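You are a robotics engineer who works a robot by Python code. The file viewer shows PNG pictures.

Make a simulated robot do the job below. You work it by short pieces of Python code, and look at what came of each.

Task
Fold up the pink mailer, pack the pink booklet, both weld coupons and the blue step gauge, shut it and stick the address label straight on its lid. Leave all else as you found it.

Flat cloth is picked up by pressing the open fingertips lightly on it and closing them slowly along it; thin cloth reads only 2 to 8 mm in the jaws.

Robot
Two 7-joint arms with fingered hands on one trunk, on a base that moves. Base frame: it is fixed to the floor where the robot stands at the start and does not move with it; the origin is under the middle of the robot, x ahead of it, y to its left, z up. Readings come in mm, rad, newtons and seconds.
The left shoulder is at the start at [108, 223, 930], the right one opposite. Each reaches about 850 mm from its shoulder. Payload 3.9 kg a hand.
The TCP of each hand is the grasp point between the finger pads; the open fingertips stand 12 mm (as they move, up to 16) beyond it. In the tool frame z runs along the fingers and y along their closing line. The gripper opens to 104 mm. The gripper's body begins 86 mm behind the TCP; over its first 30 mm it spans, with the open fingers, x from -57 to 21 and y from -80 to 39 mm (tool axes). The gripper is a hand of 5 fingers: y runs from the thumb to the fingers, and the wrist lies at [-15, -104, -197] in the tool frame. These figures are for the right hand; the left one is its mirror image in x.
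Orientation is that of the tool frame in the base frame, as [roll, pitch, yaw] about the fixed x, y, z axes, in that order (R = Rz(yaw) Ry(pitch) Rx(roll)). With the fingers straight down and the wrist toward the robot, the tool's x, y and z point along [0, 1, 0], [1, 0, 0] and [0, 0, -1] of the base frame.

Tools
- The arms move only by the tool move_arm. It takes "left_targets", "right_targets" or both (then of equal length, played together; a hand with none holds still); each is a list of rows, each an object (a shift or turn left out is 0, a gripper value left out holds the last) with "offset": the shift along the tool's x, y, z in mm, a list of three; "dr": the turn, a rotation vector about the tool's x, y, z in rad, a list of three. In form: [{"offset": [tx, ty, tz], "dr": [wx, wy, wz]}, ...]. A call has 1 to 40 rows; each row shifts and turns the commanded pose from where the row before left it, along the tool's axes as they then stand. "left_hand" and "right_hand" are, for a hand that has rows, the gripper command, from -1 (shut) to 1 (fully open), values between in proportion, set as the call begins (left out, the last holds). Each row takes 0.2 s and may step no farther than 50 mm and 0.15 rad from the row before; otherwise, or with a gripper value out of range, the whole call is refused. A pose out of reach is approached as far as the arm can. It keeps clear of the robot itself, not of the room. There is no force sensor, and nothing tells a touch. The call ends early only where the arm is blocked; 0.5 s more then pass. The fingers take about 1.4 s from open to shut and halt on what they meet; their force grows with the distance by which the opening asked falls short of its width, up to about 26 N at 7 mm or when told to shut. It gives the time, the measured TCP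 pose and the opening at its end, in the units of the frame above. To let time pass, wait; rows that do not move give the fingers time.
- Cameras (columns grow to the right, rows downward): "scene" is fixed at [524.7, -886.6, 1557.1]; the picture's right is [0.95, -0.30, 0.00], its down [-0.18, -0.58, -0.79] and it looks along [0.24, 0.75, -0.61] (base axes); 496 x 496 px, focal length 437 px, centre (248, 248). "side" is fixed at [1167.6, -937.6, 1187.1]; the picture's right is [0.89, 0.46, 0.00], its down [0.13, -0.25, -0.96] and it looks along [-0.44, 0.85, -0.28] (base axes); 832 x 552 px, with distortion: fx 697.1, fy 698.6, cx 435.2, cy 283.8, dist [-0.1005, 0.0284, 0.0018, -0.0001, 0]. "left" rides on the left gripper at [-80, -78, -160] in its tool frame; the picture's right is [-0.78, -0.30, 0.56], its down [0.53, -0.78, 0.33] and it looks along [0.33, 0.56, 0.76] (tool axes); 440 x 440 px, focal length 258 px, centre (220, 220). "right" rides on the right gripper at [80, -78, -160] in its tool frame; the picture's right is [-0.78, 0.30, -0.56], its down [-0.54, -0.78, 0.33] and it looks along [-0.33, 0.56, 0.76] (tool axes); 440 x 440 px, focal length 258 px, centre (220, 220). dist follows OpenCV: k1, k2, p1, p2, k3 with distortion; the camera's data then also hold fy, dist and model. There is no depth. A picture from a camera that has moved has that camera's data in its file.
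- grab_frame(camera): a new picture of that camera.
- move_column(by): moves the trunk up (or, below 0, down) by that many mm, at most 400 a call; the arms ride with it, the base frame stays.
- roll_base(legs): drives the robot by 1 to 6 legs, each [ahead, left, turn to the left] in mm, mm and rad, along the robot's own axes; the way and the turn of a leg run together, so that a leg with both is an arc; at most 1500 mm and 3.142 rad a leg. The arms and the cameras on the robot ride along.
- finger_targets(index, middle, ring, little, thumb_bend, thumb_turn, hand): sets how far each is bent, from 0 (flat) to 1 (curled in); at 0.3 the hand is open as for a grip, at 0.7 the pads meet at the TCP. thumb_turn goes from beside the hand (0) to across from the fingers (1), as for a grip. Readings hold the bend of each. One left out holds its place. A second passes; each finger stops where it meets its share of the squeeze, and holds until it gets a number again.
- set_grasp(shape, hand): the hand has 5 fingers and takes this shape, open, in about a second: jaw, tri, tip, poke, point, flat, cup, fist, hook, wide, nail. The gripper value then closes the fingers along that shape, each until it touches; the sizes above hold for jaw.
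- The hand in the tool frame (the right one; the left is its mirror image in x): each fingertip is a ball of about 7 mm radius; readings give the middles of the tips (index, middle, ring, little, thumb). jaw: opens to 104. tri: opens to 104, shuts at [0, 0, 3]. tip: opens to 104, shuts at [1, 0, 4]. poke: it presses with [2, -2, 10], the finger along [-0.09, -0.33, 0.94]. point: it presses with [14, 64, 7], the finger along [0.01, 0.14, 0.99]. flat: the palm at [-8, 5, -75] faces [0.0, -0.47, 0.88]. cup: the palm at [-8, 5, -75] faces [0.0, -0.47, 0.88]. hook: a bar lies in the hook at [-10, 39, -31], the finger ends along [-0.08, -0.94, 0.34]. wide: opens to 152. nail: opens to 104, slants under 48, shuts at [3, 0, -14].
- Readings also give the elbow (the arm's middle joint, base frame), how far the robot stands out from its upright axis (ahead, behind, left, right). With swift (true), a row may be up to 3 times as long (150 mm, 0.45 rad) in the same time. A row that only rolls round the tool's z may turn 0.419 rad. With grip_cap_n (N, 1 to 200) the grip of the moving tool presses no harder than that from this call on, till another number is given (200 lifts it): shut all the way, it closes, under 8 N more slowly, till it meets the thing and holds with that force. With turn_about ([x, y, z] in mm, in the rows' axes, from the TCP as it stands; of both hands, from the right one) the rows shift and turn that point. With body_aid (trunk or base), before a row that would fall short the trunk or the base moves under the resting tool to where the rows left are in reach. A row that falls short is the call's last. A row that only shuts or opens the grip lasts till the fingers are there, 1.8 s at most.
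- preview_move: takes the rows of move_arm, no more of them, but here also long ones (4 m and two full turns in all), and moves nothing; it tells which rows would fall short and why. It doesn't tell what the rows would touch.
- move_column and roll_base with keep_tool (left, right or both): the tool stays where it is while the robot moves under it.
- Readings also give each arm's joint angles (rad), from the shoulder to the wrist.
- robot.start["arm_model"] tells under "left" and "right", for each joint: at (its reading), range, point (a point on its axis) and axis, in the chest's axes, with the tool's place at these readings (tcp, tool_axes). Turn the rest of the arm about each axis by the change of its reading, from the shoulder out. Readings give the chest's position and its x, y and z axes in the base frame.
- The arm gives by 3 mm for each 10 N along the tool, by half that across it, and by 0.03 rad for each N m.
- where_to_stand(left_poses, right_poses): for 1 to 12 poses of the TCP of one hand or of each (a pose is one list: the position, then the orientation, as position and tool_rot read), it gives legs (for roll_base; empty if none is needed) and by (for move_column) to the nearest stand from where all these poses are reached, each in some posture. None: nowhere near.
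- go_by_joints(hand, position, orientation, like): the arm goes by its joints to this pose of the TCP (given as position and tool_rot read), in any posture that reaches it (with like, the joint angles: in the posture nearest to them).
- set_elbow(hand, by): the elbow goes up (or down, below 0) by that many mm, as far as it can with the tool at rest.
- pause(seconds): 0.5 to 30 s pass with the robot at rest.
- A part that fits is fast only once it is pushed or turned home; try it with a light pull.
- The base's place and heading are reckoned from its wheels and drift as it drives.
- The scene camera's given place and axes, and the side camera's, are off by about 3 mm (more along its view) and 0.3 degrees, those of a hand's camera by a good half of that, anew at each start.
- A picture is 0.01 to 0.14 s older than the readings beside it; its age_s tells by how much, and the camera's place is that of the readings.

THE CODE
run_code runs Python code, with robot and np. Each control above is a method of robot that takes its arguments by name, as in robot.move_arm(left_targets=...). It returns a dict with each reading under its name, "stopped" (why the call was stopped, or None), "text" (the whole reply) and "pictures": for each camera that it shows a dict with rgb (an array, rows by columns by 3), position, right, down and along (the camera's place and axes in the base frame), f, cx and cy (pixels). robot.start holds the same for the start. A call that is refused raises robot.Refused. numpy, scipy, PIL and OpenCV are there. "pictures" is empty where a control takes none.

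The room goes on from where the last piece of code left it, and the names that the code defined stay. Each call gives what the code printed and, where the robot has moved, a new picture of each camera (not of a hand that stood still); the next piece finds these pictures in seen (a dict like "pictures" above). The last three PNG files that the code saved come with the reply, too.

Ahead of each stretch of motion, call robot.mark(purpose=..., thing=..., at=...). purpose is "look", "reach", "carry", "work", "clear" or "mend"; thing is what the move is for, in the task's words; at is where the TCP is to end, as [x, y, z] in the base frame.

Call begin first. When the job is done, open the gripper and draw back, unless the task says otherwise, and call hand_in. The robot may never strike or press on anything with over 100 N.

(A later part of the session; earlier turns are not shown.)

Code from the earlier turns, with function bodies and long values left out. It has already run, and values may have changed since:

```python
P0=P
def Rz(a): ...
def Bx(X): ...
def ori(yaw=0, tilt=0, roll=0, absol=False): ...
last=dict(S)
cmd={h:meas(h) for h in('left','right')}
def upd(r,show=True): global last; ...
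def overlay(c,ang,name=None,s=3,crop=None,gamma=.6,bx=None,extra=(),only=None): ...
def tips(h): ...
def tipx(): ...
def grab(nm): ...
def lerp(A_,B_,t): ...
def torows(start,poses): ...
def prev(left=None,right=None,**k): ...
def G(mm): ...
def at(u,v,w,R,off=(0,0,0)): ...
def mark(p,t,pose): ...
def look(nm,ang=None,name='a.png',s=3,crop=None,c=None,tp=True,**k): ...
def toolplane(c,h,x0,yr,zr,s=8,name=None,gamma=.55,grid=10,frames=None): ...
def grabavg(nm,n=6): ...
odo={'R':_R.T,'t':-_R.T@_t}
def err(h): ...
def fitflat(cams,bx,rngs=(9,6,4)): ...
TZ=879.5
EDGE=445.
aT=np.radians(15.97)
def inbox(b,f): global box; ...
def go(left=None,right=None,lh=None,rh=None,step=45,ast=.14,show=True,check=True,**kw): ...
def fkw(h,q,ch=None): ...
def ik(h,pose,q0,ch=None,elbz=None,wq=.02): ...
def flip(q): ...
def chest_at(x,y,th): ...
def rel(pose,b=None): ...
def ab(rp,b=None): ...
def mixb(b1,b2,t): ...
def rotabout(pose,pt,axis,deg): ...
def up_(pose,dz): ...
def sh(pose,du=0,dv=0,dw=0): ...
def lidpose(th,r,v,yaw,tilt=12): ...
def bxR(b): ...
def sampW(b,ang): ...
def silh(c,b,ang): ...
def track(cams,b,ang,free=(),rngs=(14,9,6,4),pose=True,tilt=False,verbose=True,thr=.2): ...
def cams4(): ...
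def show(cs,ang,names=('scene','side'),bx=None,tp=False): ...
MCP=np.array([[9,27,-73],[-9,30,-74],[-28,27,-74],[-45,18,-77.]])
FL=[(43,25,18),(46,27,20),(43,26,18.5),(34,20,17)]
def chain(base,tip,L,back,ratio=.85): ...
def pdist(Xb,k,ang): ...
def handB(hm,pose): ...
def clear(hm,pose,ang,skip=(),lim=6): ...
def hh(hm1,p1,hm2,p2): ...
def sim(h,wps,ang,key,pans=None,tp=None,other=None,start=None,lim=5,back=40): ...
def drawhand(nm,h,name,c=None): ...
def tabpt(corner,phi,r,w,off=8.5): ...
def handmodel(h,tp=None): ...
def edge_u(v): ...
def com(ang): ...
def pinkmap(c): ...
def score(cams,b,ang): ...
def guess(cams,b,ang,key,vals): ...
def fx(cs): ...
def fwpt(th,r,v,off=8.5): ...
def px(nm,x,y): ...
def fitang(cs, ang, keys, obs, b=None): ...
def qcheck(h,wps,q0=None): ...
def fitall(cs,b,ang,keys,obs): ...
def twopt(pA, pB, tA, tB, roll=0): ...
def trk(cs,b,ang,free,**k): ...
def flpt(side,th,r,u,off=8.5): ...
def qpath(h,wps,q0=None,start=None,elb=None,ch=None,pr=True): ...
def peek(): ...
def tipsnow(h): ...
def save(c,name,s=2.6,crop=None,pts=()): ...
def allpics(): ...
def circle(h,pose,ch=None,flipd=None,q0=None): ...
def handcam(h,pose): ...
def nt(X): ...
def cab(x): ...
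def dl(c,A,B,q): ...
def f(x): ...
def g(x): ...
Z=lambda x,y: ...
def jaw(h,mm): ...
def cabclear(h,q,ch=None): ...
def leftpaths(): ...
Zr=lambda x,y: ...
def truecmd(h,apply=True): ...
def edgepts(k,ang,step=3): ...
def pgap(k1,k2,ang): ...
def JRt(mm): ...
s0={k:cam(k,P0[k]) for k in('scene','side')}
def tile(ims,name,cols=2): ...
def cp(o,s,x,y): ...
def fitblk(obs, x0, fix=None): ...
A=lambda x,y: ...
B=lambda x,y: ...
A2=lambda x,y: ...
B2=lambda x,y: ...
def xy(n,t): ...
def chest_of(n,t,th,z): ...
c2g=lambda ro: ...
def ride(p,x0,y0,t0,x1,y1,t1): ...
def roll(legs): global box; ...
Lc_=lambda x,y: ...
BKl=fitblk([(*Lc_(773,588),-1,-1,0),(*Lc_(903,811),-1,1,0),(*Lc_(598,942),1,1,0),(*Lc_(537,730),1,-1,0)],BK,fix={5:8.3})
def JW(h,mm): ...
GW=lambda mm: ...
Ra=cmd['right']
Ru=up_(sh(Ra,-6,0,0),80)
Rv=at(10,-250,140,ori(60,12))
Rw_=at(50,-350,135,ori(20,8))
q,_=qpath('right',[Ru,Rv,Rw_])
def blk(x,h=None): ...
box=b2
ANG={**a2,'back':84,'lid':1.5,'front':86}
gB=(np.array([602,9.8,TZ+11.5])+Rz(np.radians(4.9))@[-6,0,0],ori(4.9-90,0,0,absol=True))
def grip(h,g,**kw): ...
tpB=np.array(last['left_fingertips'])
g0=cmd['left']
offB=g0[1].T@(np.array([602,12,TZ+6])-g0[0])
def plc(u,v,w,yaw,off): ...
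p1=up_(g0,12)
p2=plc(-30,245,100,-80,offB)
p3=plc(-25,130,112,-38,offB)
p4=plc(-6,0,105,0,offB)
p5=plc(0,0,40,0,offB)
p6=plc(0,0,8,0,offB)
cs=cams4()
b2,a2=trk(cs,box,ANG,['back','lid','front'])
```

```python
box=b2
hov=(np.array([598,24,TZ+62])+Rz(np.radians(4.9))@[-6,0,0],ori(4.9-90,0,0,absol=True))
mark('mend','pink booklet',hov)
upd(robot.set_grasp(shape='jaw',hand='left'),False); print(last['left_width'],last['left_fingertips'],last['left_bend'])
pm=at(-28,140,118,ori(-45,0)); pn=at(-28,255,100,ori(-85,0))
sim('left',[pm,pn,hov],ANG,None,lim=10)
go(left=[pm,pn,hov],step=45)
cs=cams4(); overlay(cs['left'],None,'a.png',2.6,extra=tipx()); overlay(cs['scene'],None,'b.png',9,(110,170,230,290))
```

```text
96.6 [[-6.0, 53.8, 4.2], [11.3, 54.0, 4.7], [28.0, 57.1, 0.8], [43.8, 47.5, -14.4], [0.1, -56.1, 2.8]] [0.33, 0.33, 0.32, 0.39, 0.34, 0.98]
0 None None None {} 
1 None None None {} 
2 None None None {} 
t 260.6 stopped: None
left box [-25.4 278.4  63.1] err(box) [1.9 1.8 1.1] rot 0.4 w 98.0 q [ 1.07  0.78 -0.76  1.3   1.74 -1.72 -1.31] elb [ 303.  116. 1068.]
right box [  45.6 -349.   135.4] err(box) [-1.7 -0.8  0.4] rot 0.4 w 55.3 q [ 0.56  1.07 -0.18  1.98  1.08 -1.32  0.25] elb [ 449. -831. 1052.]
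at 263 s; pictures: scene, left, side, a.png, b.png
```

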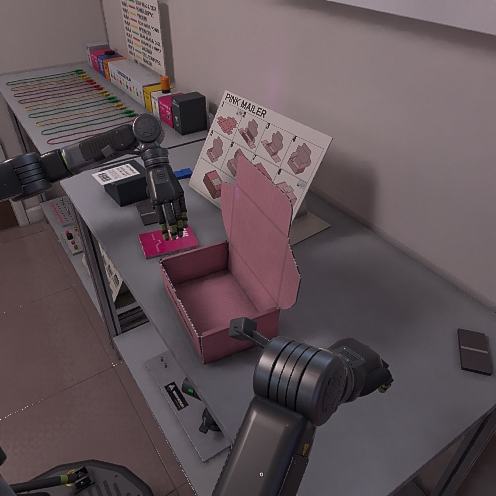

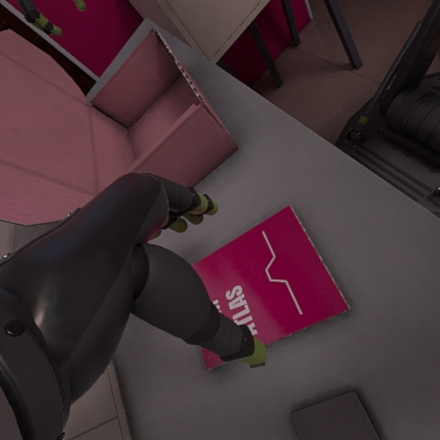

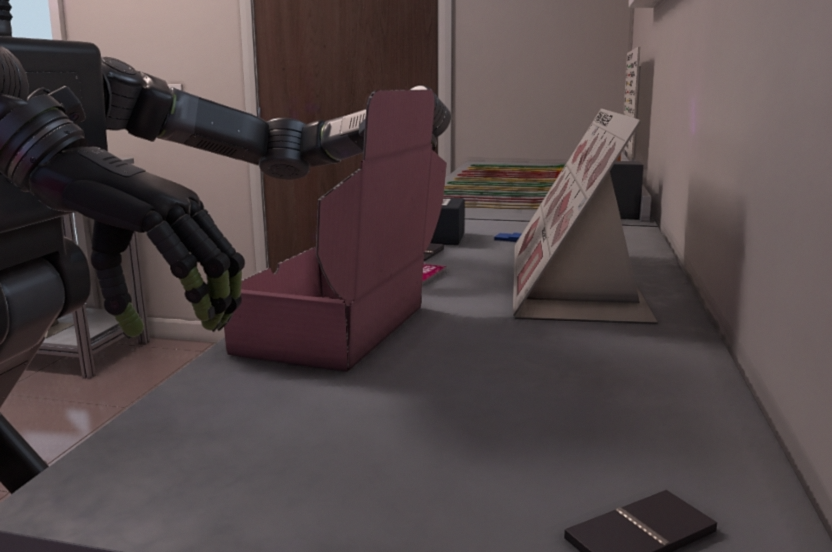

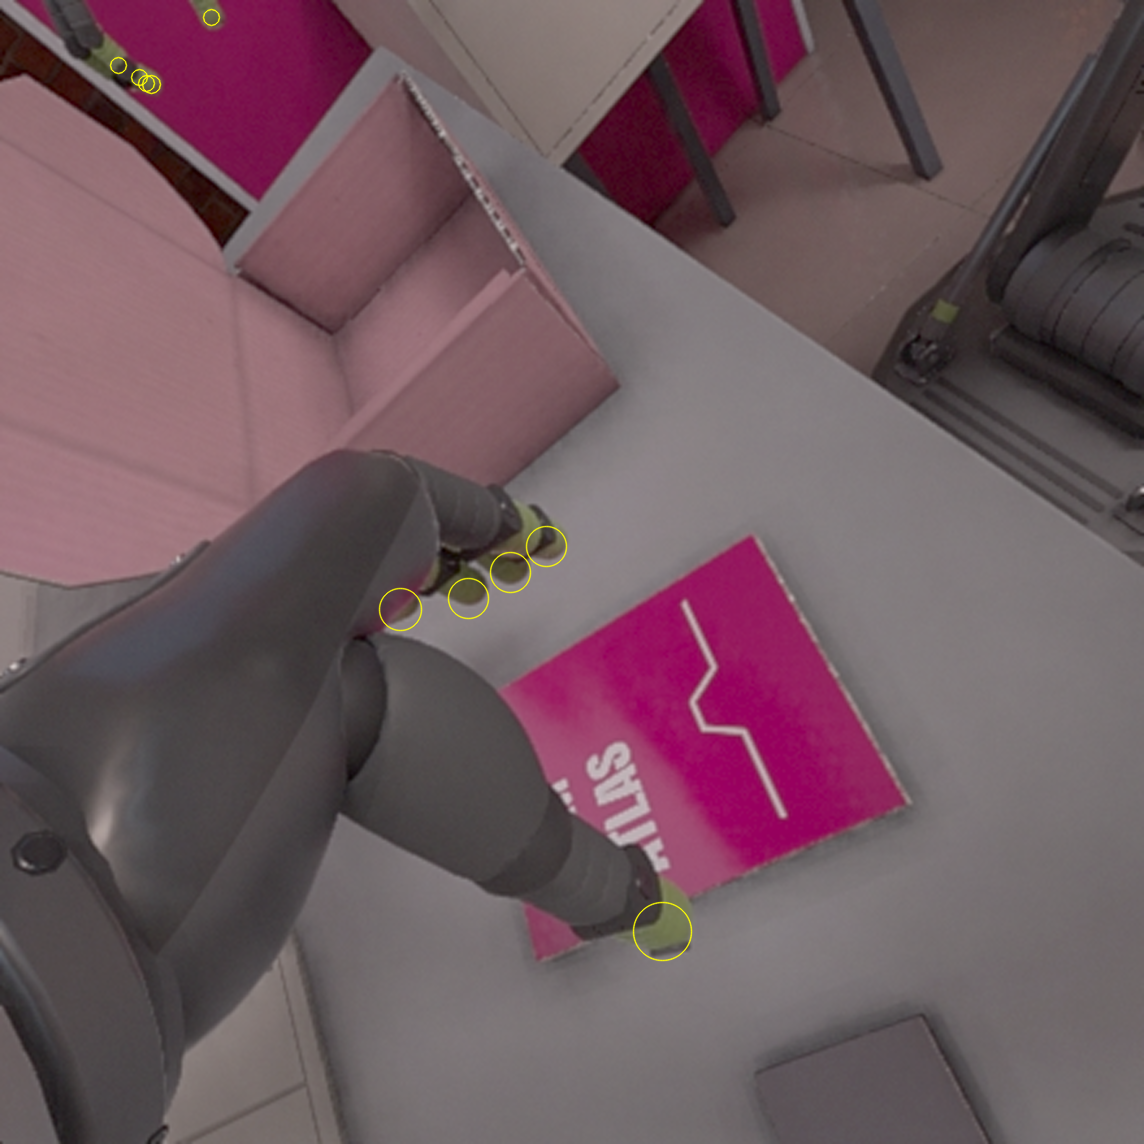

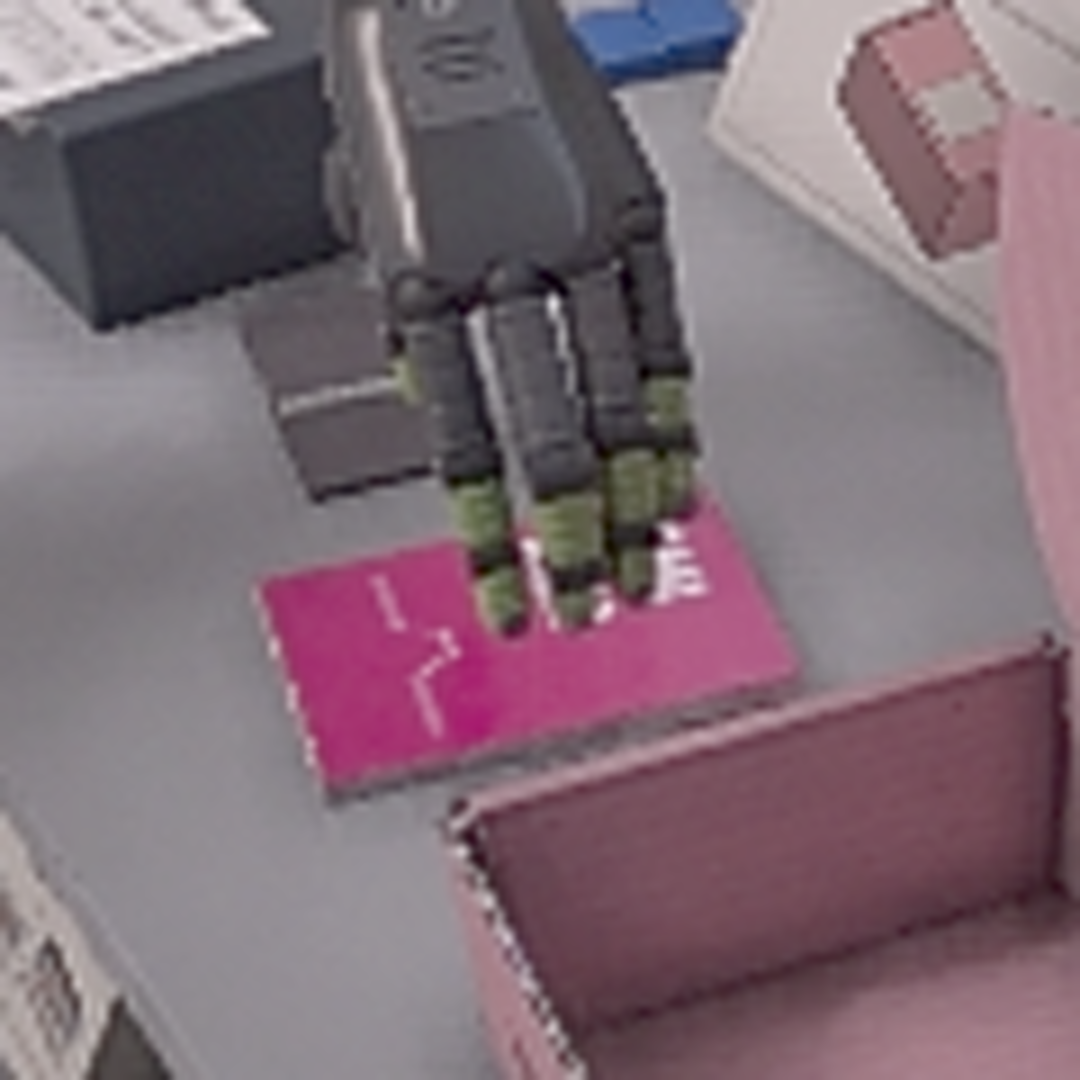

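```python
Lc_=lambda x,y:(cs['left'],px('left',x,y)); A3=lambda x,y:(cs['scene'],cp((110,170),9,x,y))
o_=[(*Lc_(753,534),-1,-1,0),(*Lc_(909,802),-1,1,0),(*Lc_(536,960),1,1,0)]
B1=fitblk(o_,BKl,fix={5:8.3}); B2_=fitblk(o_,BKl,fix={3:134.8,4:97.2})
B3=fitblk([(*A3(255,580),-1,1,0),(*A3(327,787),-1,-1,0),(*A3(800,672),1,-1,0),(*A3(330,803),-1,-1,-1)],BKl,fix={3:134.8,4:97.2})
overlay(cs['left'],None,'a.png',8,(270,280,400,440),gamma=.55)
overlay(P0 and s0['side'],None,'b.png',16,(340,265,430,295),gamma=.55)
print(last['left_fingertips'],last['left_bend'])
```

```text
[601.1  25.5   4.4 135.1  99.    8.3] nt [ 585. -141.] res 0.3 0.18
[600.6  26.4   4.5 134.8  97.2   9.9] nt [ 585. -140.] res 0.7 0.38
[603.6  26.1   4.6 134.8  97.2   7. ] nt [ 587. -141.] res 0.7 0.3
[[-5.9, 58.1, 2.9], [10.9, 59.0, 3.9], [28.3, 58.3, 1.1], [42.7, 55.7, -17.9], [-0.6, -59.9, 2.1]] [0.31, 0.3, 0.3, 0.32, 0.34, 0.97]
at 263 s; pictures: a.png, b.png
```

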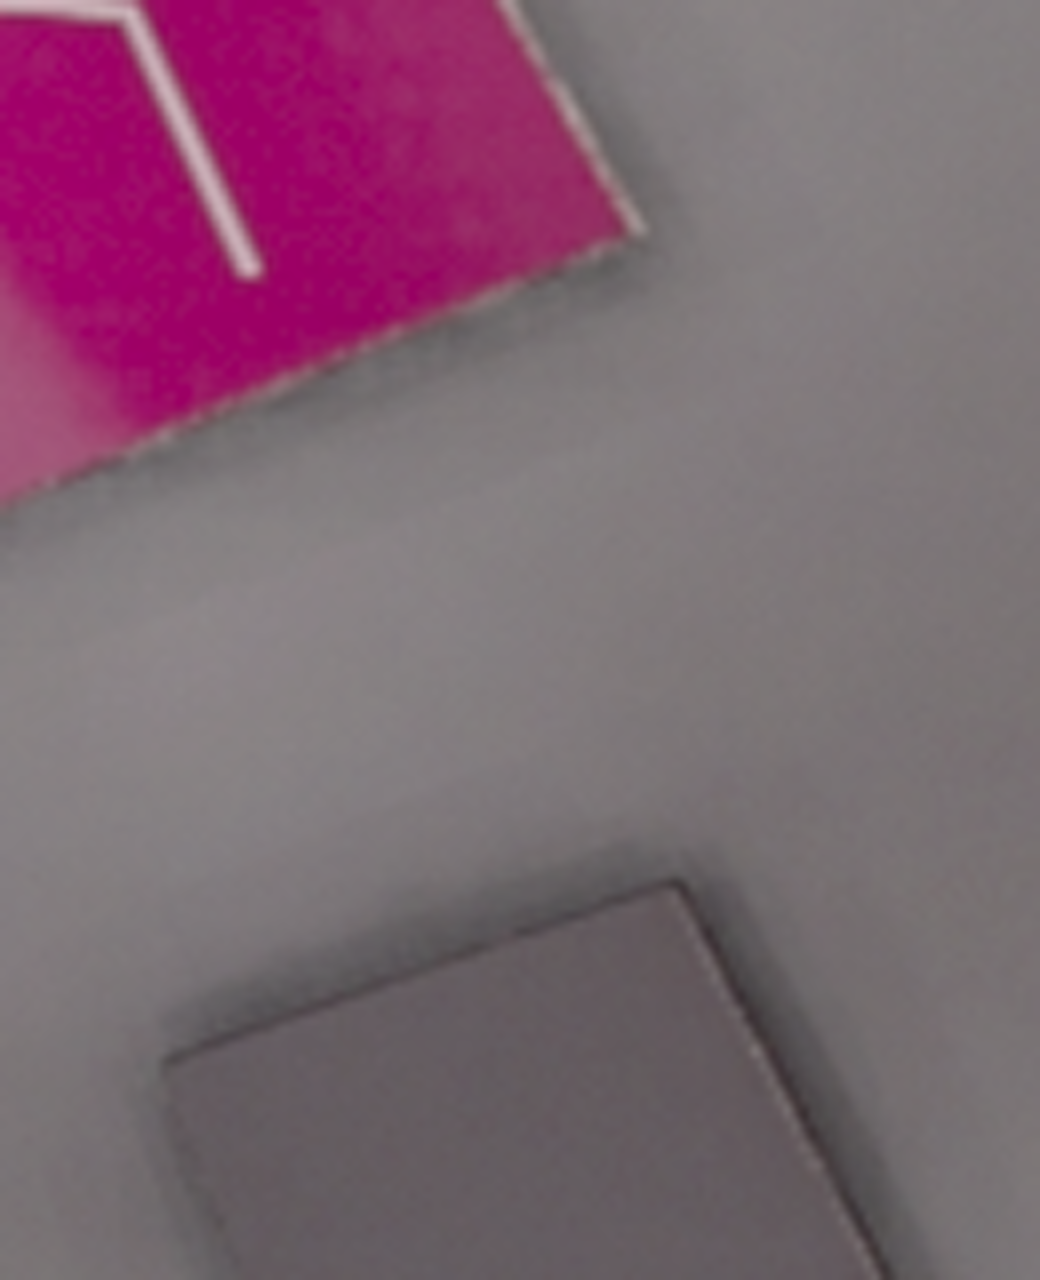

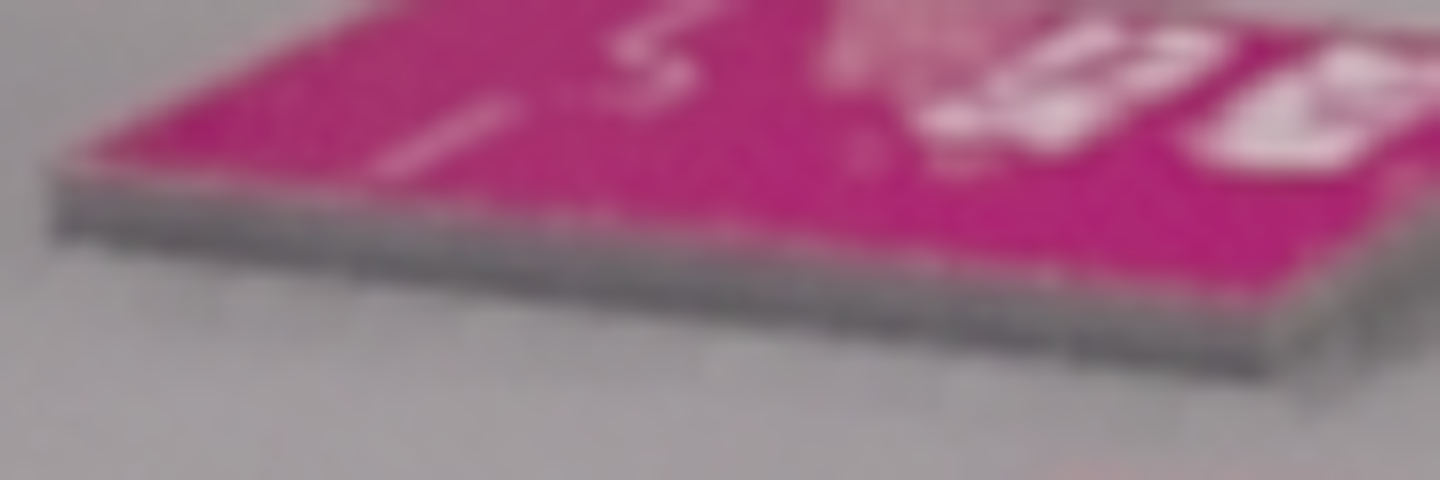

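```python
gB=(np.array([601,26,TZ+10.5])+Rz(np.radians(4.5))@[-4,0,0],ori(4.5-90,1.1,0,absol=True))
mark('mend','pink booklet',gB)
go(left=[up_(gB,22),gB],lh=1,step=[30,8])
print(Bx(tips('left')).round(1).tolist())
grip('left',-1,grip_cap_n=14)
c1_=grab('left'); overlay(c1_,None,'a.png',2.6,extra=tipx())
```

```text
t 265.2 stopped: None
left box [-21.  278.2  10.3] err(box) [ 0.9  0.3 -0.2] rot 0.4 w 98.0 q [ 1.    0.75 -0.77  1.22  1.7  -1.66 -1.43] elb [ 303.  110. 1050.]
right box [  45.5 -349.1  135.4] err(box) [-1.7 -0.9  0.4] rot 0.4 w 55.3 q [ 0.56  1.07 -0.18  1.98  1.08 -1.32  0.25] elb [ 449. -831. 1052.]
[[-31.2, 220.7, 8.7], [-14.5, 218.5, 7.6], [3.0, 218.0, 10.3], [17.6, 220.0, 29.2], [-17.3, 338.0, 6.9]]
t 266.3 stopped: None
left box [-22.6 278.5  10.8] err(box) [-0.6  0.5  0.3] rot 0.3 w 96.4 q [ 1.    0.75 -0.76  1.22  1.7  -1.66 -1.43] elb [ 303.  110. 1050.]
right box [  45.3 -349.2  135.4] err(box) [-1.9 -0.9  0.4] rot 0.4 w 55.3 q [ 0.56  1.07 -0.18  1.98  1.08 -1.32  0.25] elb [ 449. -831. 1052.]
[[-33.4, 223.4, 8.6], [-15.6, 222.2, 7.8], [1.3, 222.1, 12.0], [15.5, 225.1, 28.0], [-17.9, 334.6, 6.5]] [0.32, 0.33, 0.34, 0.38, 0.34, 0.97]
at 266 s; pictures: scene, left, side, a.png
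```

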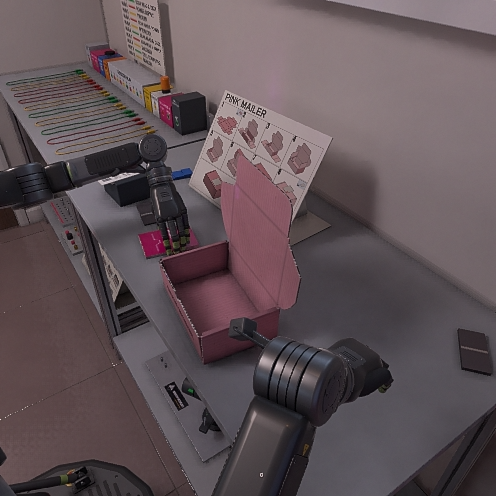

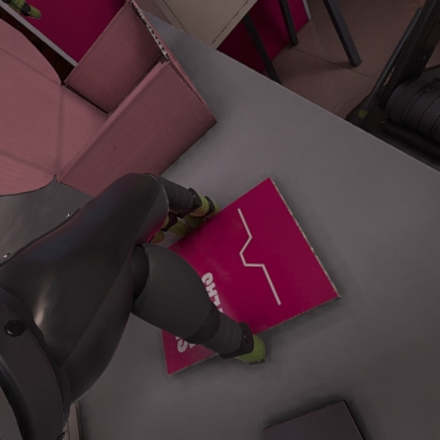

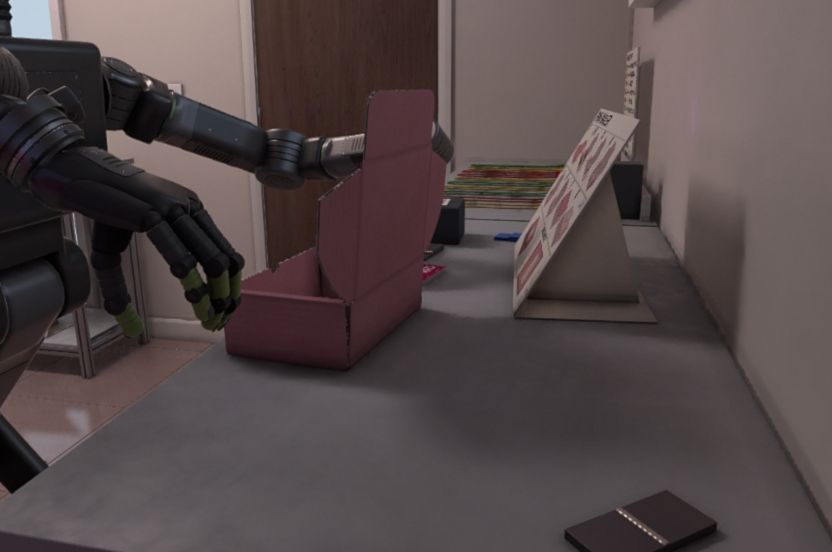

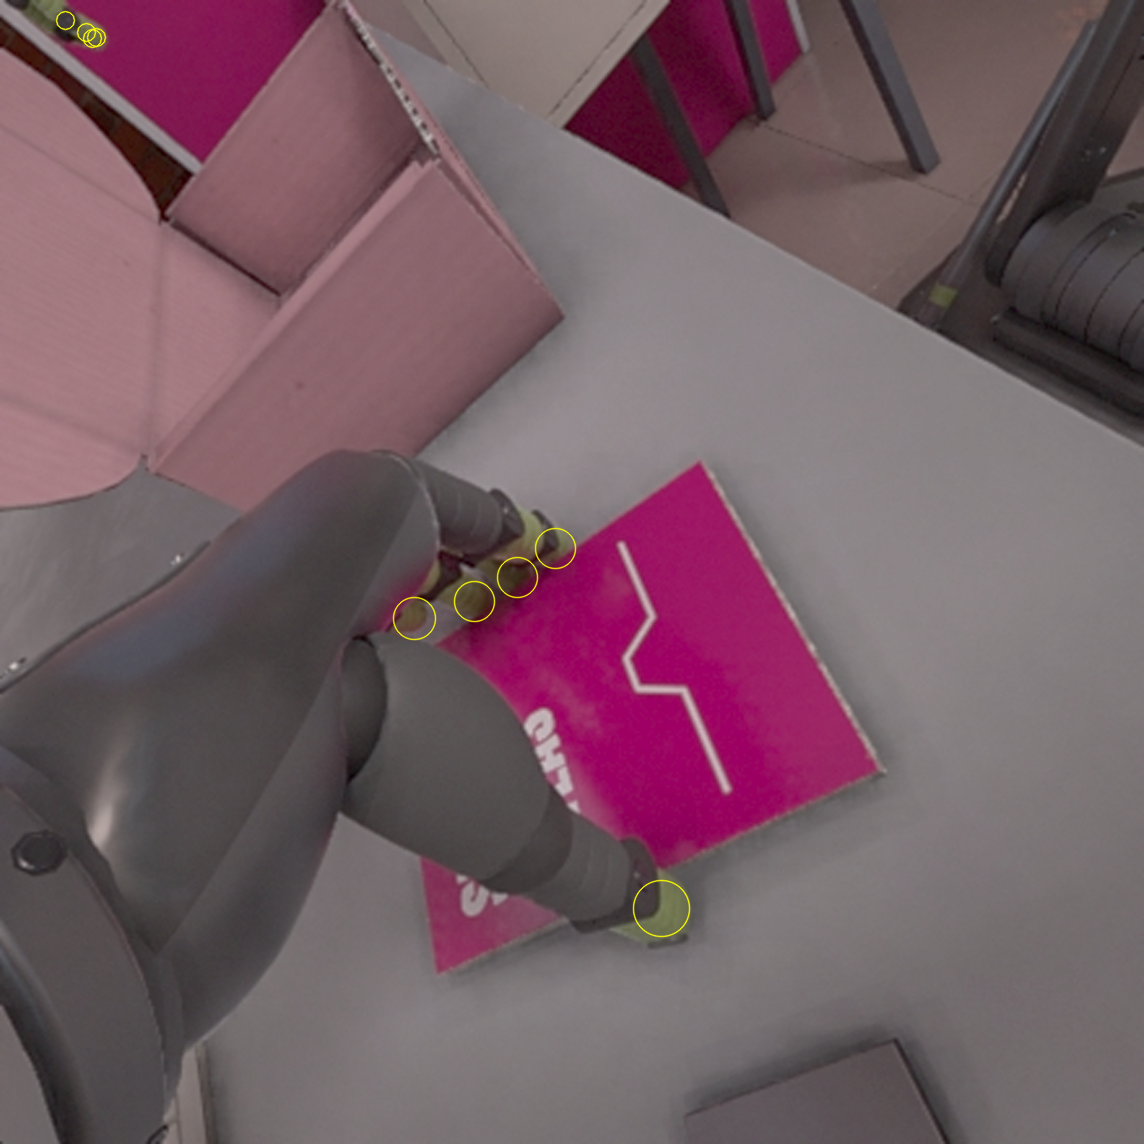

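```python
g0=cmd['left']; mark('carry','pink booklet',plc(0,0,8,0,offB))
go(left=[up_(g0,8),up_(g0,30)],step=[4,11])
print(last['left_fingertips'])
c1_=grab('left'); overlay(c1_,None,'a.png',2.6,extra=tipx())
```

```text
t 267.6 stopped: None
left box [-21.6 279.   40.6] err(box) [0.4 1.1 0.1] rot 0.4 w 83.9 q [ 1.05  0.77 -0.78  1.25  1.74 -1.69 -1.38] elb [ 302.  113. 1062.]
right box [  45.5 -349.2  135.3] err(box) [-1.7 -1.   0.3] rot 0.4 w 55.3 q [ 0.56  1.07 -0.18  1.97  1.08 -1.32  0.25] elb [ 448. -832. 1050.]
[[-6.3, 49.3, 5.1], [10.3, 47.9, 4.5], [27.6, 48.3, 0.9], [41.8, 50.8, -16.2], [0.3, -39.3, 3.8]]
at 268 s; pictures: scene, left, side, a.png
```

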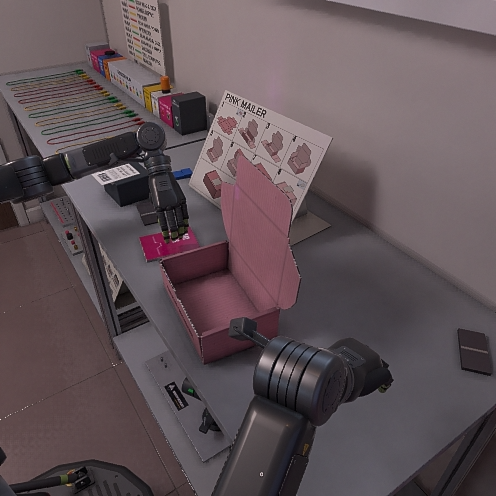

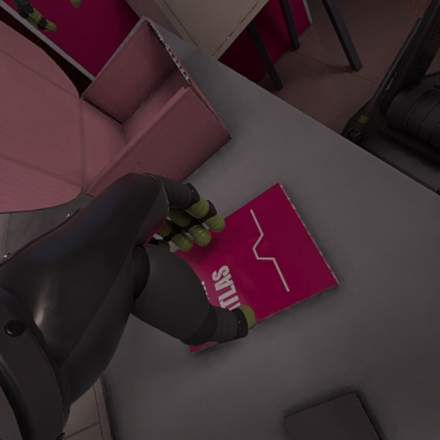

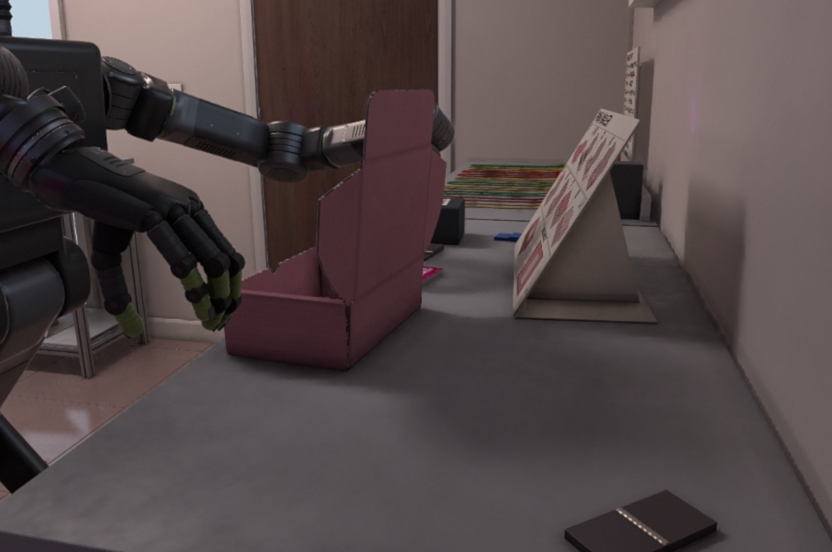

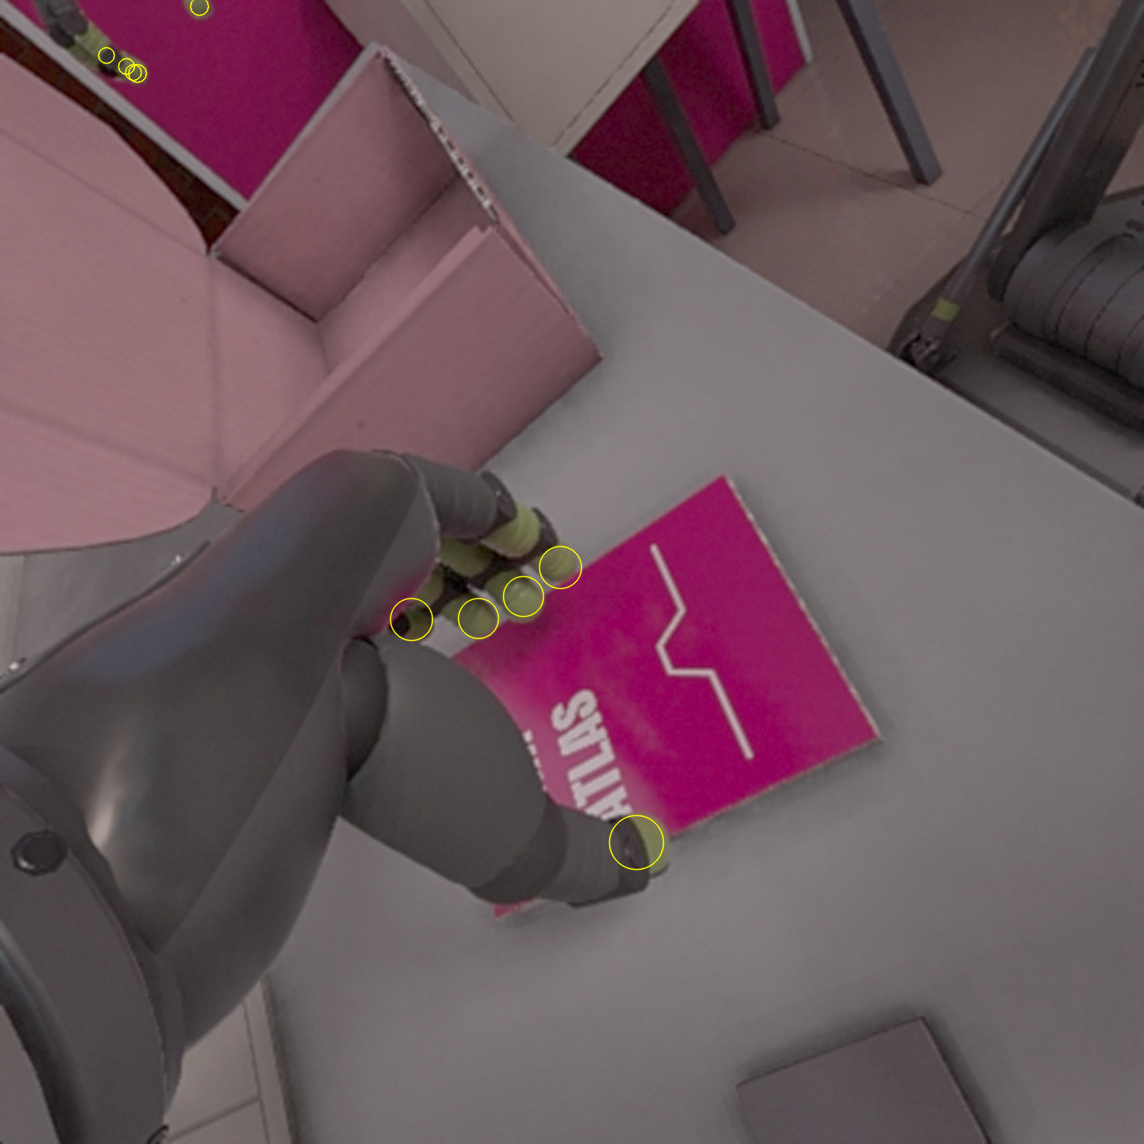

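```python
cs=cams4(); overlay(cs['left'],None,'a.png',2.6)
Lc_=lambda x,y:(cs['left'],px('left',x,y))
o_=[(*Lc_(725,474),-1,-1,0),(*Lc_(880,738),-1,1,0),(*Lc_(497,918),1,1,0)]
B1=fitblk(o_,BKl,fix={5:8.3}); B2_=fitblk(o_,BKl,fix={3:134.8,4:97.2})
truecmd('left',False)
for mm in(97,50,35):
    T_=jaw('right',mm)-[0,0,2.5]
    for i in(0,1):
        d=T_[i]-MCP[i]; J=chain(MCP[i],T_[i],FL[i],np.array([0,d[2],-d[1]])); e=J[3]-J[2]; print(mm,i,np.degrees(np.arctan2(e[1],e[2])).round(0),end='; ')
print()
overlay(cs['side'],None,'b.png',6,(60,190,260,350),gamma=.45,extra=tipx())
```

```text
[601.7  12.7   4.  134.4  99.7   8.3] nt [ 582. -153.] res 0.1 0.06
[601.5  13.8   4.2 134.8  97.2   9.4] nt [ 582. -152.] res 1.0 0.63
left true cmd - mine [ 1.9 27.5 -0.8]
97 0 -14.0; 97 1 -29.0; 50 0 -36.0; 50 1 -49.0; 35 0 -42.0; 35 1 -54.0;
at 270 s; pictures: scene, left, side, a.png, b.png
```

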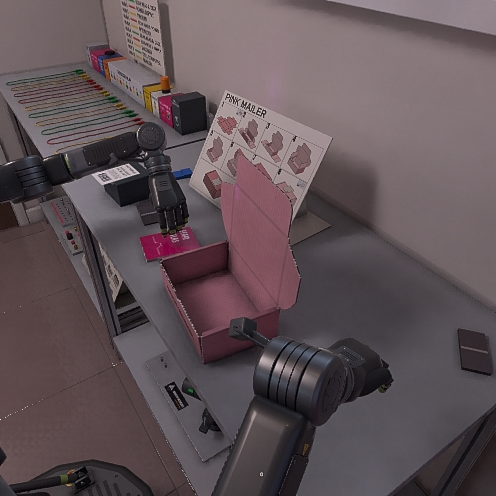

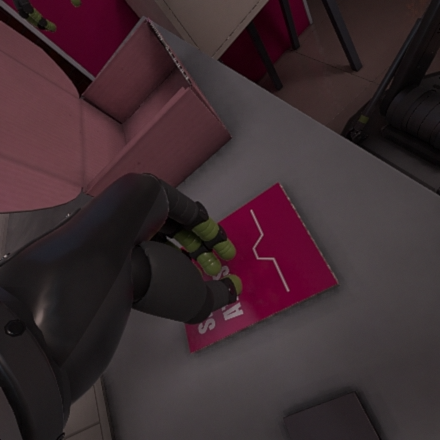

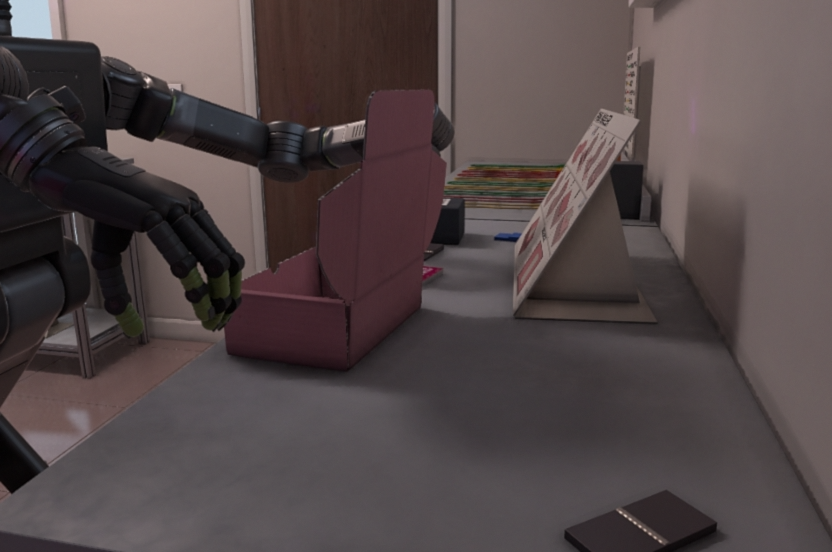

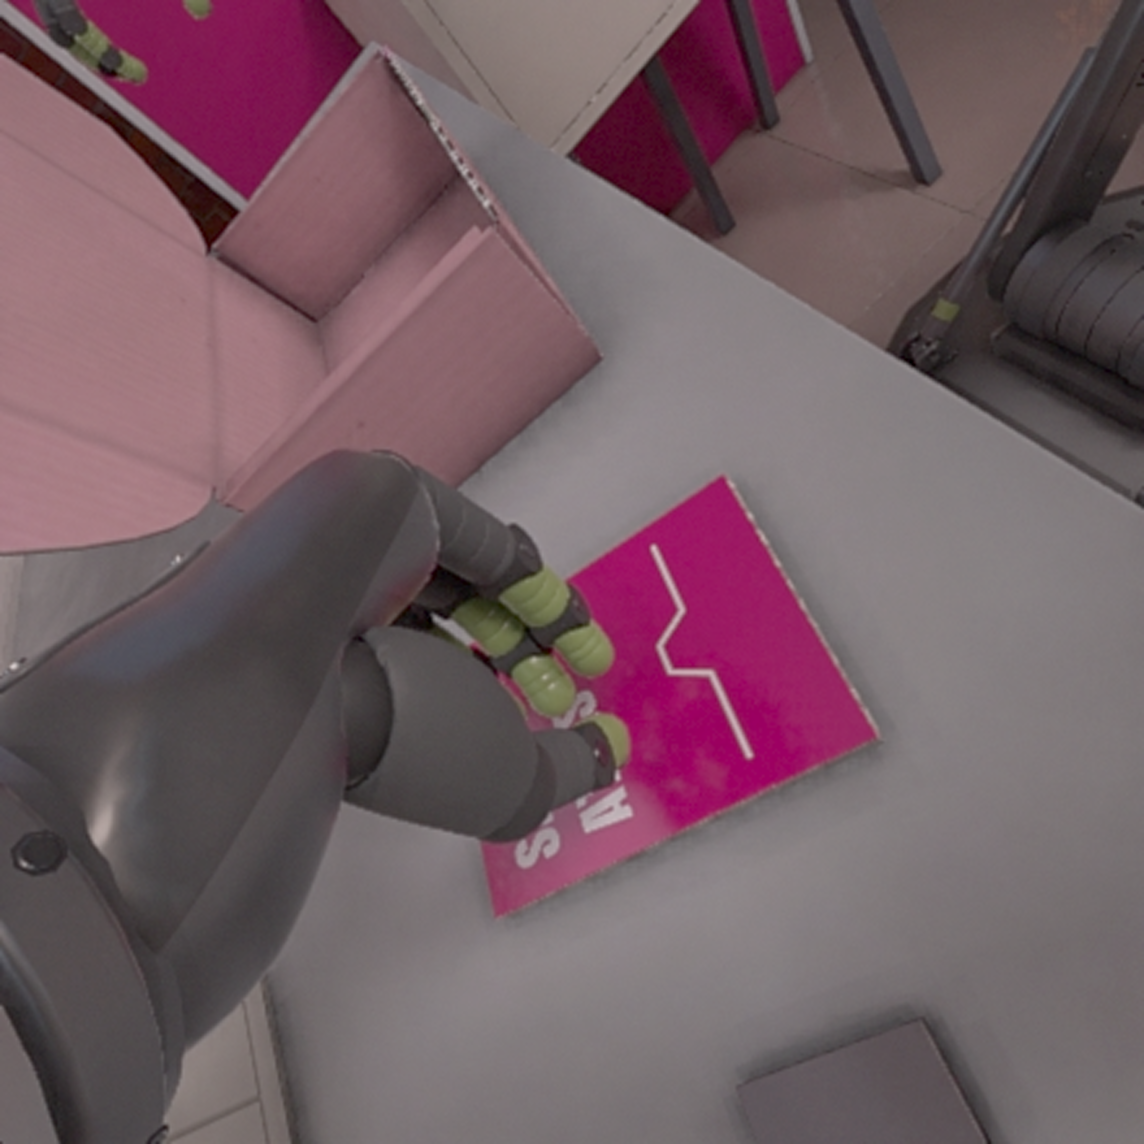

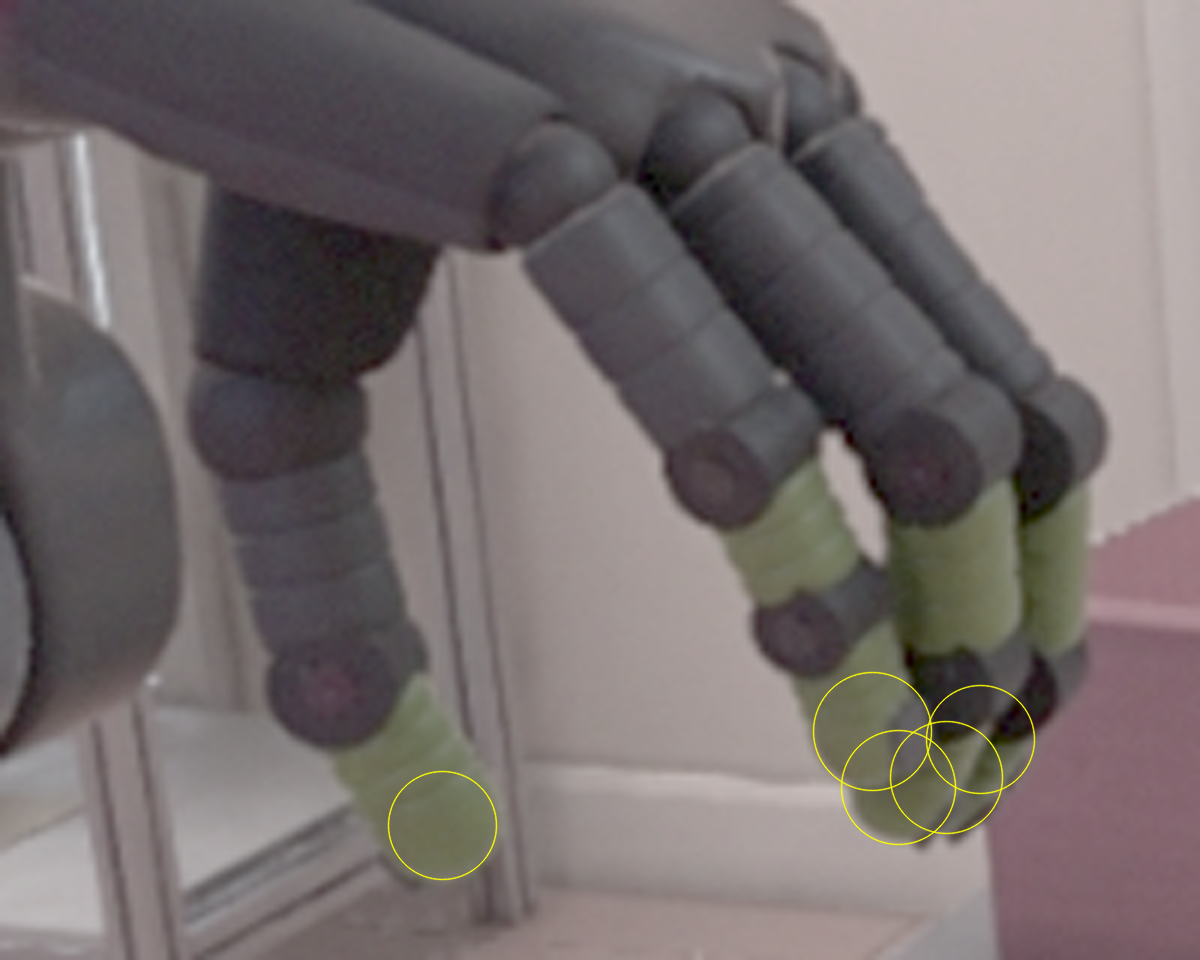

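```python
gB=(np.array([601.6,13.2,TZ+4.5])+Rz(np.radians(4.1))@[-4,0,0],ori(4.1-90,0.5,0,absol=True))
mark('mend','pink booklet',gB)
go(left=[up_(gB,34),up_(gB,32),up_(gB,30),up_(gB,28),up_(gB,26),up_(gB,24)],lh=1,step=4,grip_cap_n=200)
print(last['left_fingertips'])
if last['left_fingertips'][1][1]-last['left_fingertips'][4][1]>116:
    go(left=[up_(gB,10),gB],step=[8,5])
    print(Bx(tips('left')).round(1).tolist()); truecmd('left',False)
c1_=grab('left'); overlay(c1_,None,'a.png',2.6,extra=tipx())
```

```text
t 272.5 stopped: None
left box [-23.7 265.9  27.8] err(box) [-0.3  0.6 -0.7] rot 0.3 w 96.4 q [ 1.03  0.76 -0.79  1.28  1.72 -1.66 -1.37] elb [ 306.  114. 1055.]
right box [  45.5 -349.2  135.3] err(box) [-1.7 -1.   0.3] rot 0.4 w 55.3 q [ 0.56  1.07 -0.18  1.98  1.08 -1.32  0.25] elb [ 448. -832. 1050.]
[[-6.1, 59.1, 1.8], [10.9, 59.1, 3.9], [27.6, 60.3, 0.7], [42.6, 56.4, -18.5], [0.7, -58.8, 1.7]]
t 274.4 stopped: None
left box [-24.8 265.2   9.8] err(box) [-1.4 -0.1  5.3] rot 0.9 w 95.6 q [ 0.99  0.75 -0.78  1.25  1.72 -1.64 -1.41] elb [ 303.  109. 1048.]
right box [  44.5 -349.1  136.3] err(box) [-2.7 -0.9  1.3] rot 0.4 w 55.3 q [ 0.56  1.07 -0.18  1.97  1.08 -1.32  0.25] elb [ 448. -832. 1050.]
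[[-35.8, 206.7, 9.4], [-18.8, 205.4, 8.4], [-2.3, 202.8, 10.6], [12.9, 205.9, 29.8], [-19.4, 324.3, 6.2]]
left true cmd - mine [-0.2  0.  -0.3]
at 276 s; pictures: scene, left, side, a.png
```

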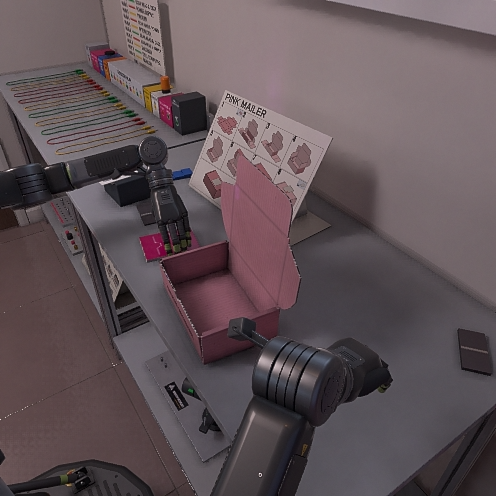

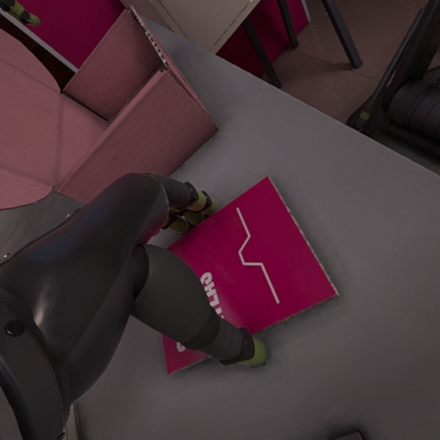

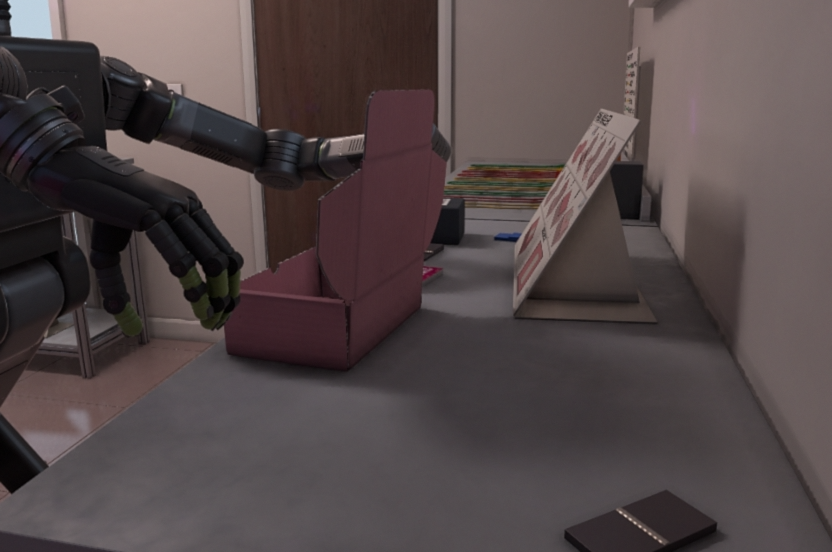

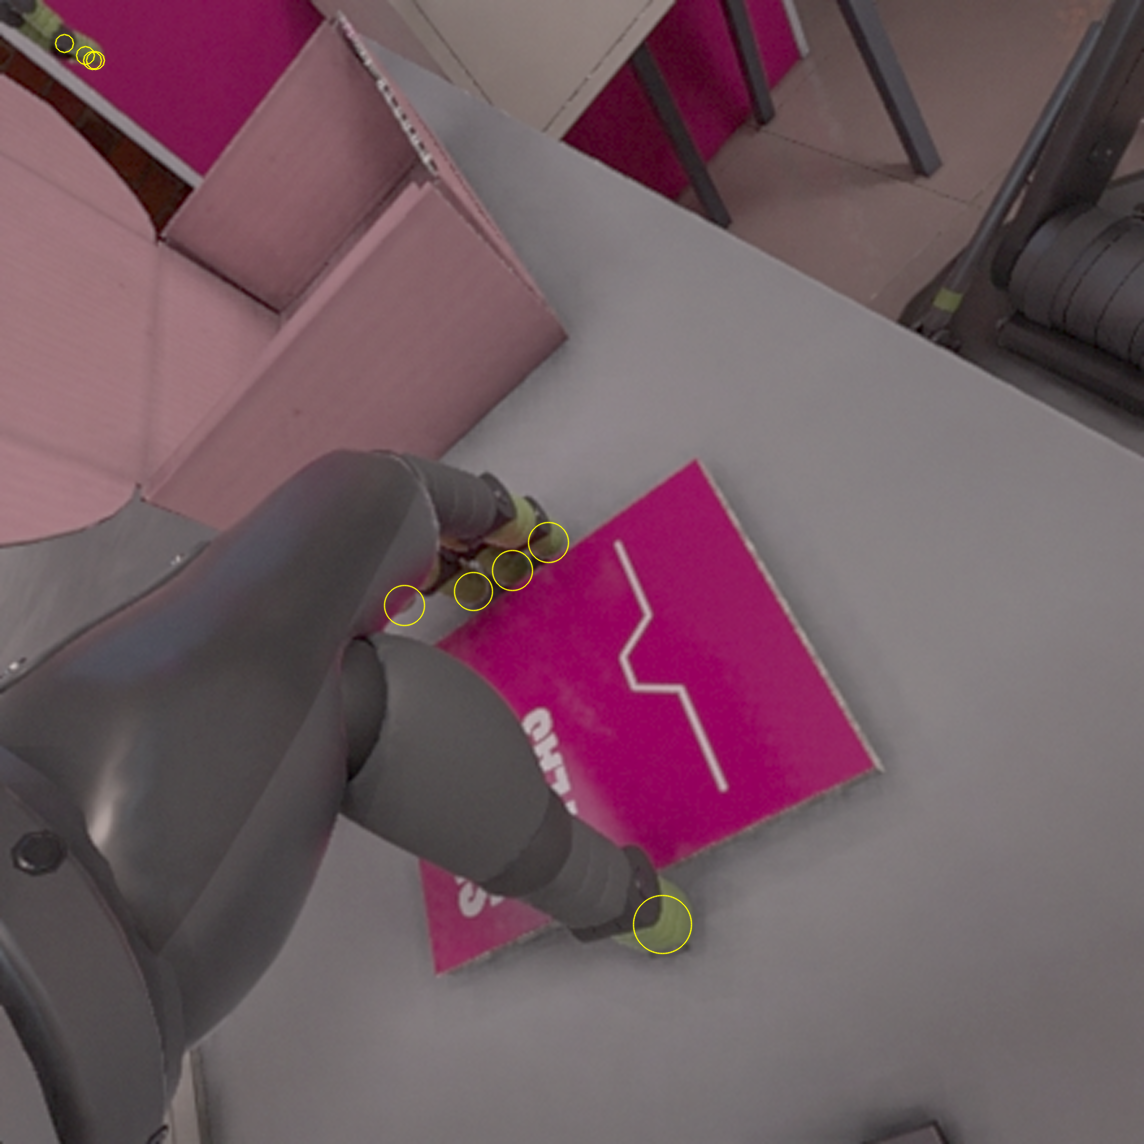

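```python
def bkpose(cx,cy,yaw,s,w,tilt=0.5):  # TCP s mm from the booklet's front end
    return (np.array([cx,cy,TZ+w])+Rz(np.radians(yaw))@[-67.4+s,0,0],ori(yaw-90,tilt,0,absol=True))
a1=bkpose(601.6,13.2,4.1,60,12.5); a2_=bkpose(601.6,13.2,4.1,22,12.5); a3_=bkpose(601.6,13.2,4.1,20,9.5)
cx,cy=xy(EDGE+67.4-54,-160); ya=np.degrees(aT)
a4=bkpose(cx,cy,ya,20,10.3)
qpath('left',[a1,a2_,a3_,a4]); sim('left',[a1,a2_,a3_,a4],ANG,None,lim=15)
mark('mend','pink booklet',a3_)
go(left=[a1,a2_,a3_],step=[10,20,5],show=False)
grip('left',-1,grip_cap_n=9)
if 92<last['left_width']<101:
    mark('carry','pink booklet',a4)
    go(left=[lerp(a3_,a4,.1),lerp(a3_,a4,.9),a4],step=[12,24,12])
    print(Bx(tips('left')).round(1).tolist())
cs=cams4(); overlay(cs['left'],None,'a.png',2.6,extra=tipx()); overlay(cs['scene'],None,'b.png',9,(70,190,190,310),extra=tipx())
```

```text
0 [ 0.99  0.75 -0.78  1.26  1.7  -1.65 -1.4 ] elb [ 301.  107. 1049.] j6 0.36 e0
1 [ 0.92  0.87 -0.78  1.44  1.76 -1.6  -1.35] elb [ 263.  126. 1051.] j6 0.41 e0
2 [ 0.91  0.87 -0.79  1.45  1.77 -1.59 -1.35] elb [ 261.  127. 1050.] j6 0.42 e0
3 [ 0.67  1.3  -0.83  2.05  1.85 -1.14 -1.03] elb [ 139.  164. 1107.] j4 0.46 e0
0 None None None {'table': (0.8, 'thumb3')} 
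1 None None None {'table': (0.8, 'thumb3')} 
2 None None None {'table': (-2.2, 'thumb3')} 
3 None None None {'table': (-2.2, 'thumb3')} 
t 278.9 stopped: None
left box [-68.1 268.5  11.2] err(box) [-1.5 -0.4  1.7] rot 0.4 w 94.2 q [ 0.89  0.87 -0.74  1.47  1.75 -1.6  -1.33] elb [ 261.  130. 1046.]
right box [  45.  -349.7  136.7] err(box) [-2.2 -1.5  1.7] rot 0.5 w 55.3 q [ 0.56  1.07 -0.18  1.98  1.08 -1.32  0.25] elb [ 448. -832. 1050.]
[[-78.3, 214.4, 7.2], [-61.2, 212.2, 7.4], [-44.6, 211.1, 10.9], [-29.3, 214.2, 28.2], [-63.0, 325.4, 8.1]] [0.34, 0.33, 0.34, 0.37, 0.33, 0.97]
t 281.2 stopped: None
left box [-188.4  236.2   11.9] err(box) [-0.2 -0.6  1.6] rot 0.4 w 93.7 q [ 0.53  1.27 -0.66  2.07  1.8  -1.19 -1.  ] elb [ 134.  163. 1092.]
right box [  45.1 -348.1  137.3] err(box) [-2.2  0.1  2.3] rot 0.6 w 55.3 q [ 0.56  1.07 -0.18  1.98  1.08 -1.32  0.25] elb [ 448. -832. 1050.]
[[-187.1, 181.2, 7.5], [-170.5, 183.9, 8.2], [-153.3, 186.4, 12.7], [-139.5, 192.7, 27.2], [-196.7, 292.2, 8.6]]
at 281 s; pictures: scene, left, side, a.png, b.png
```

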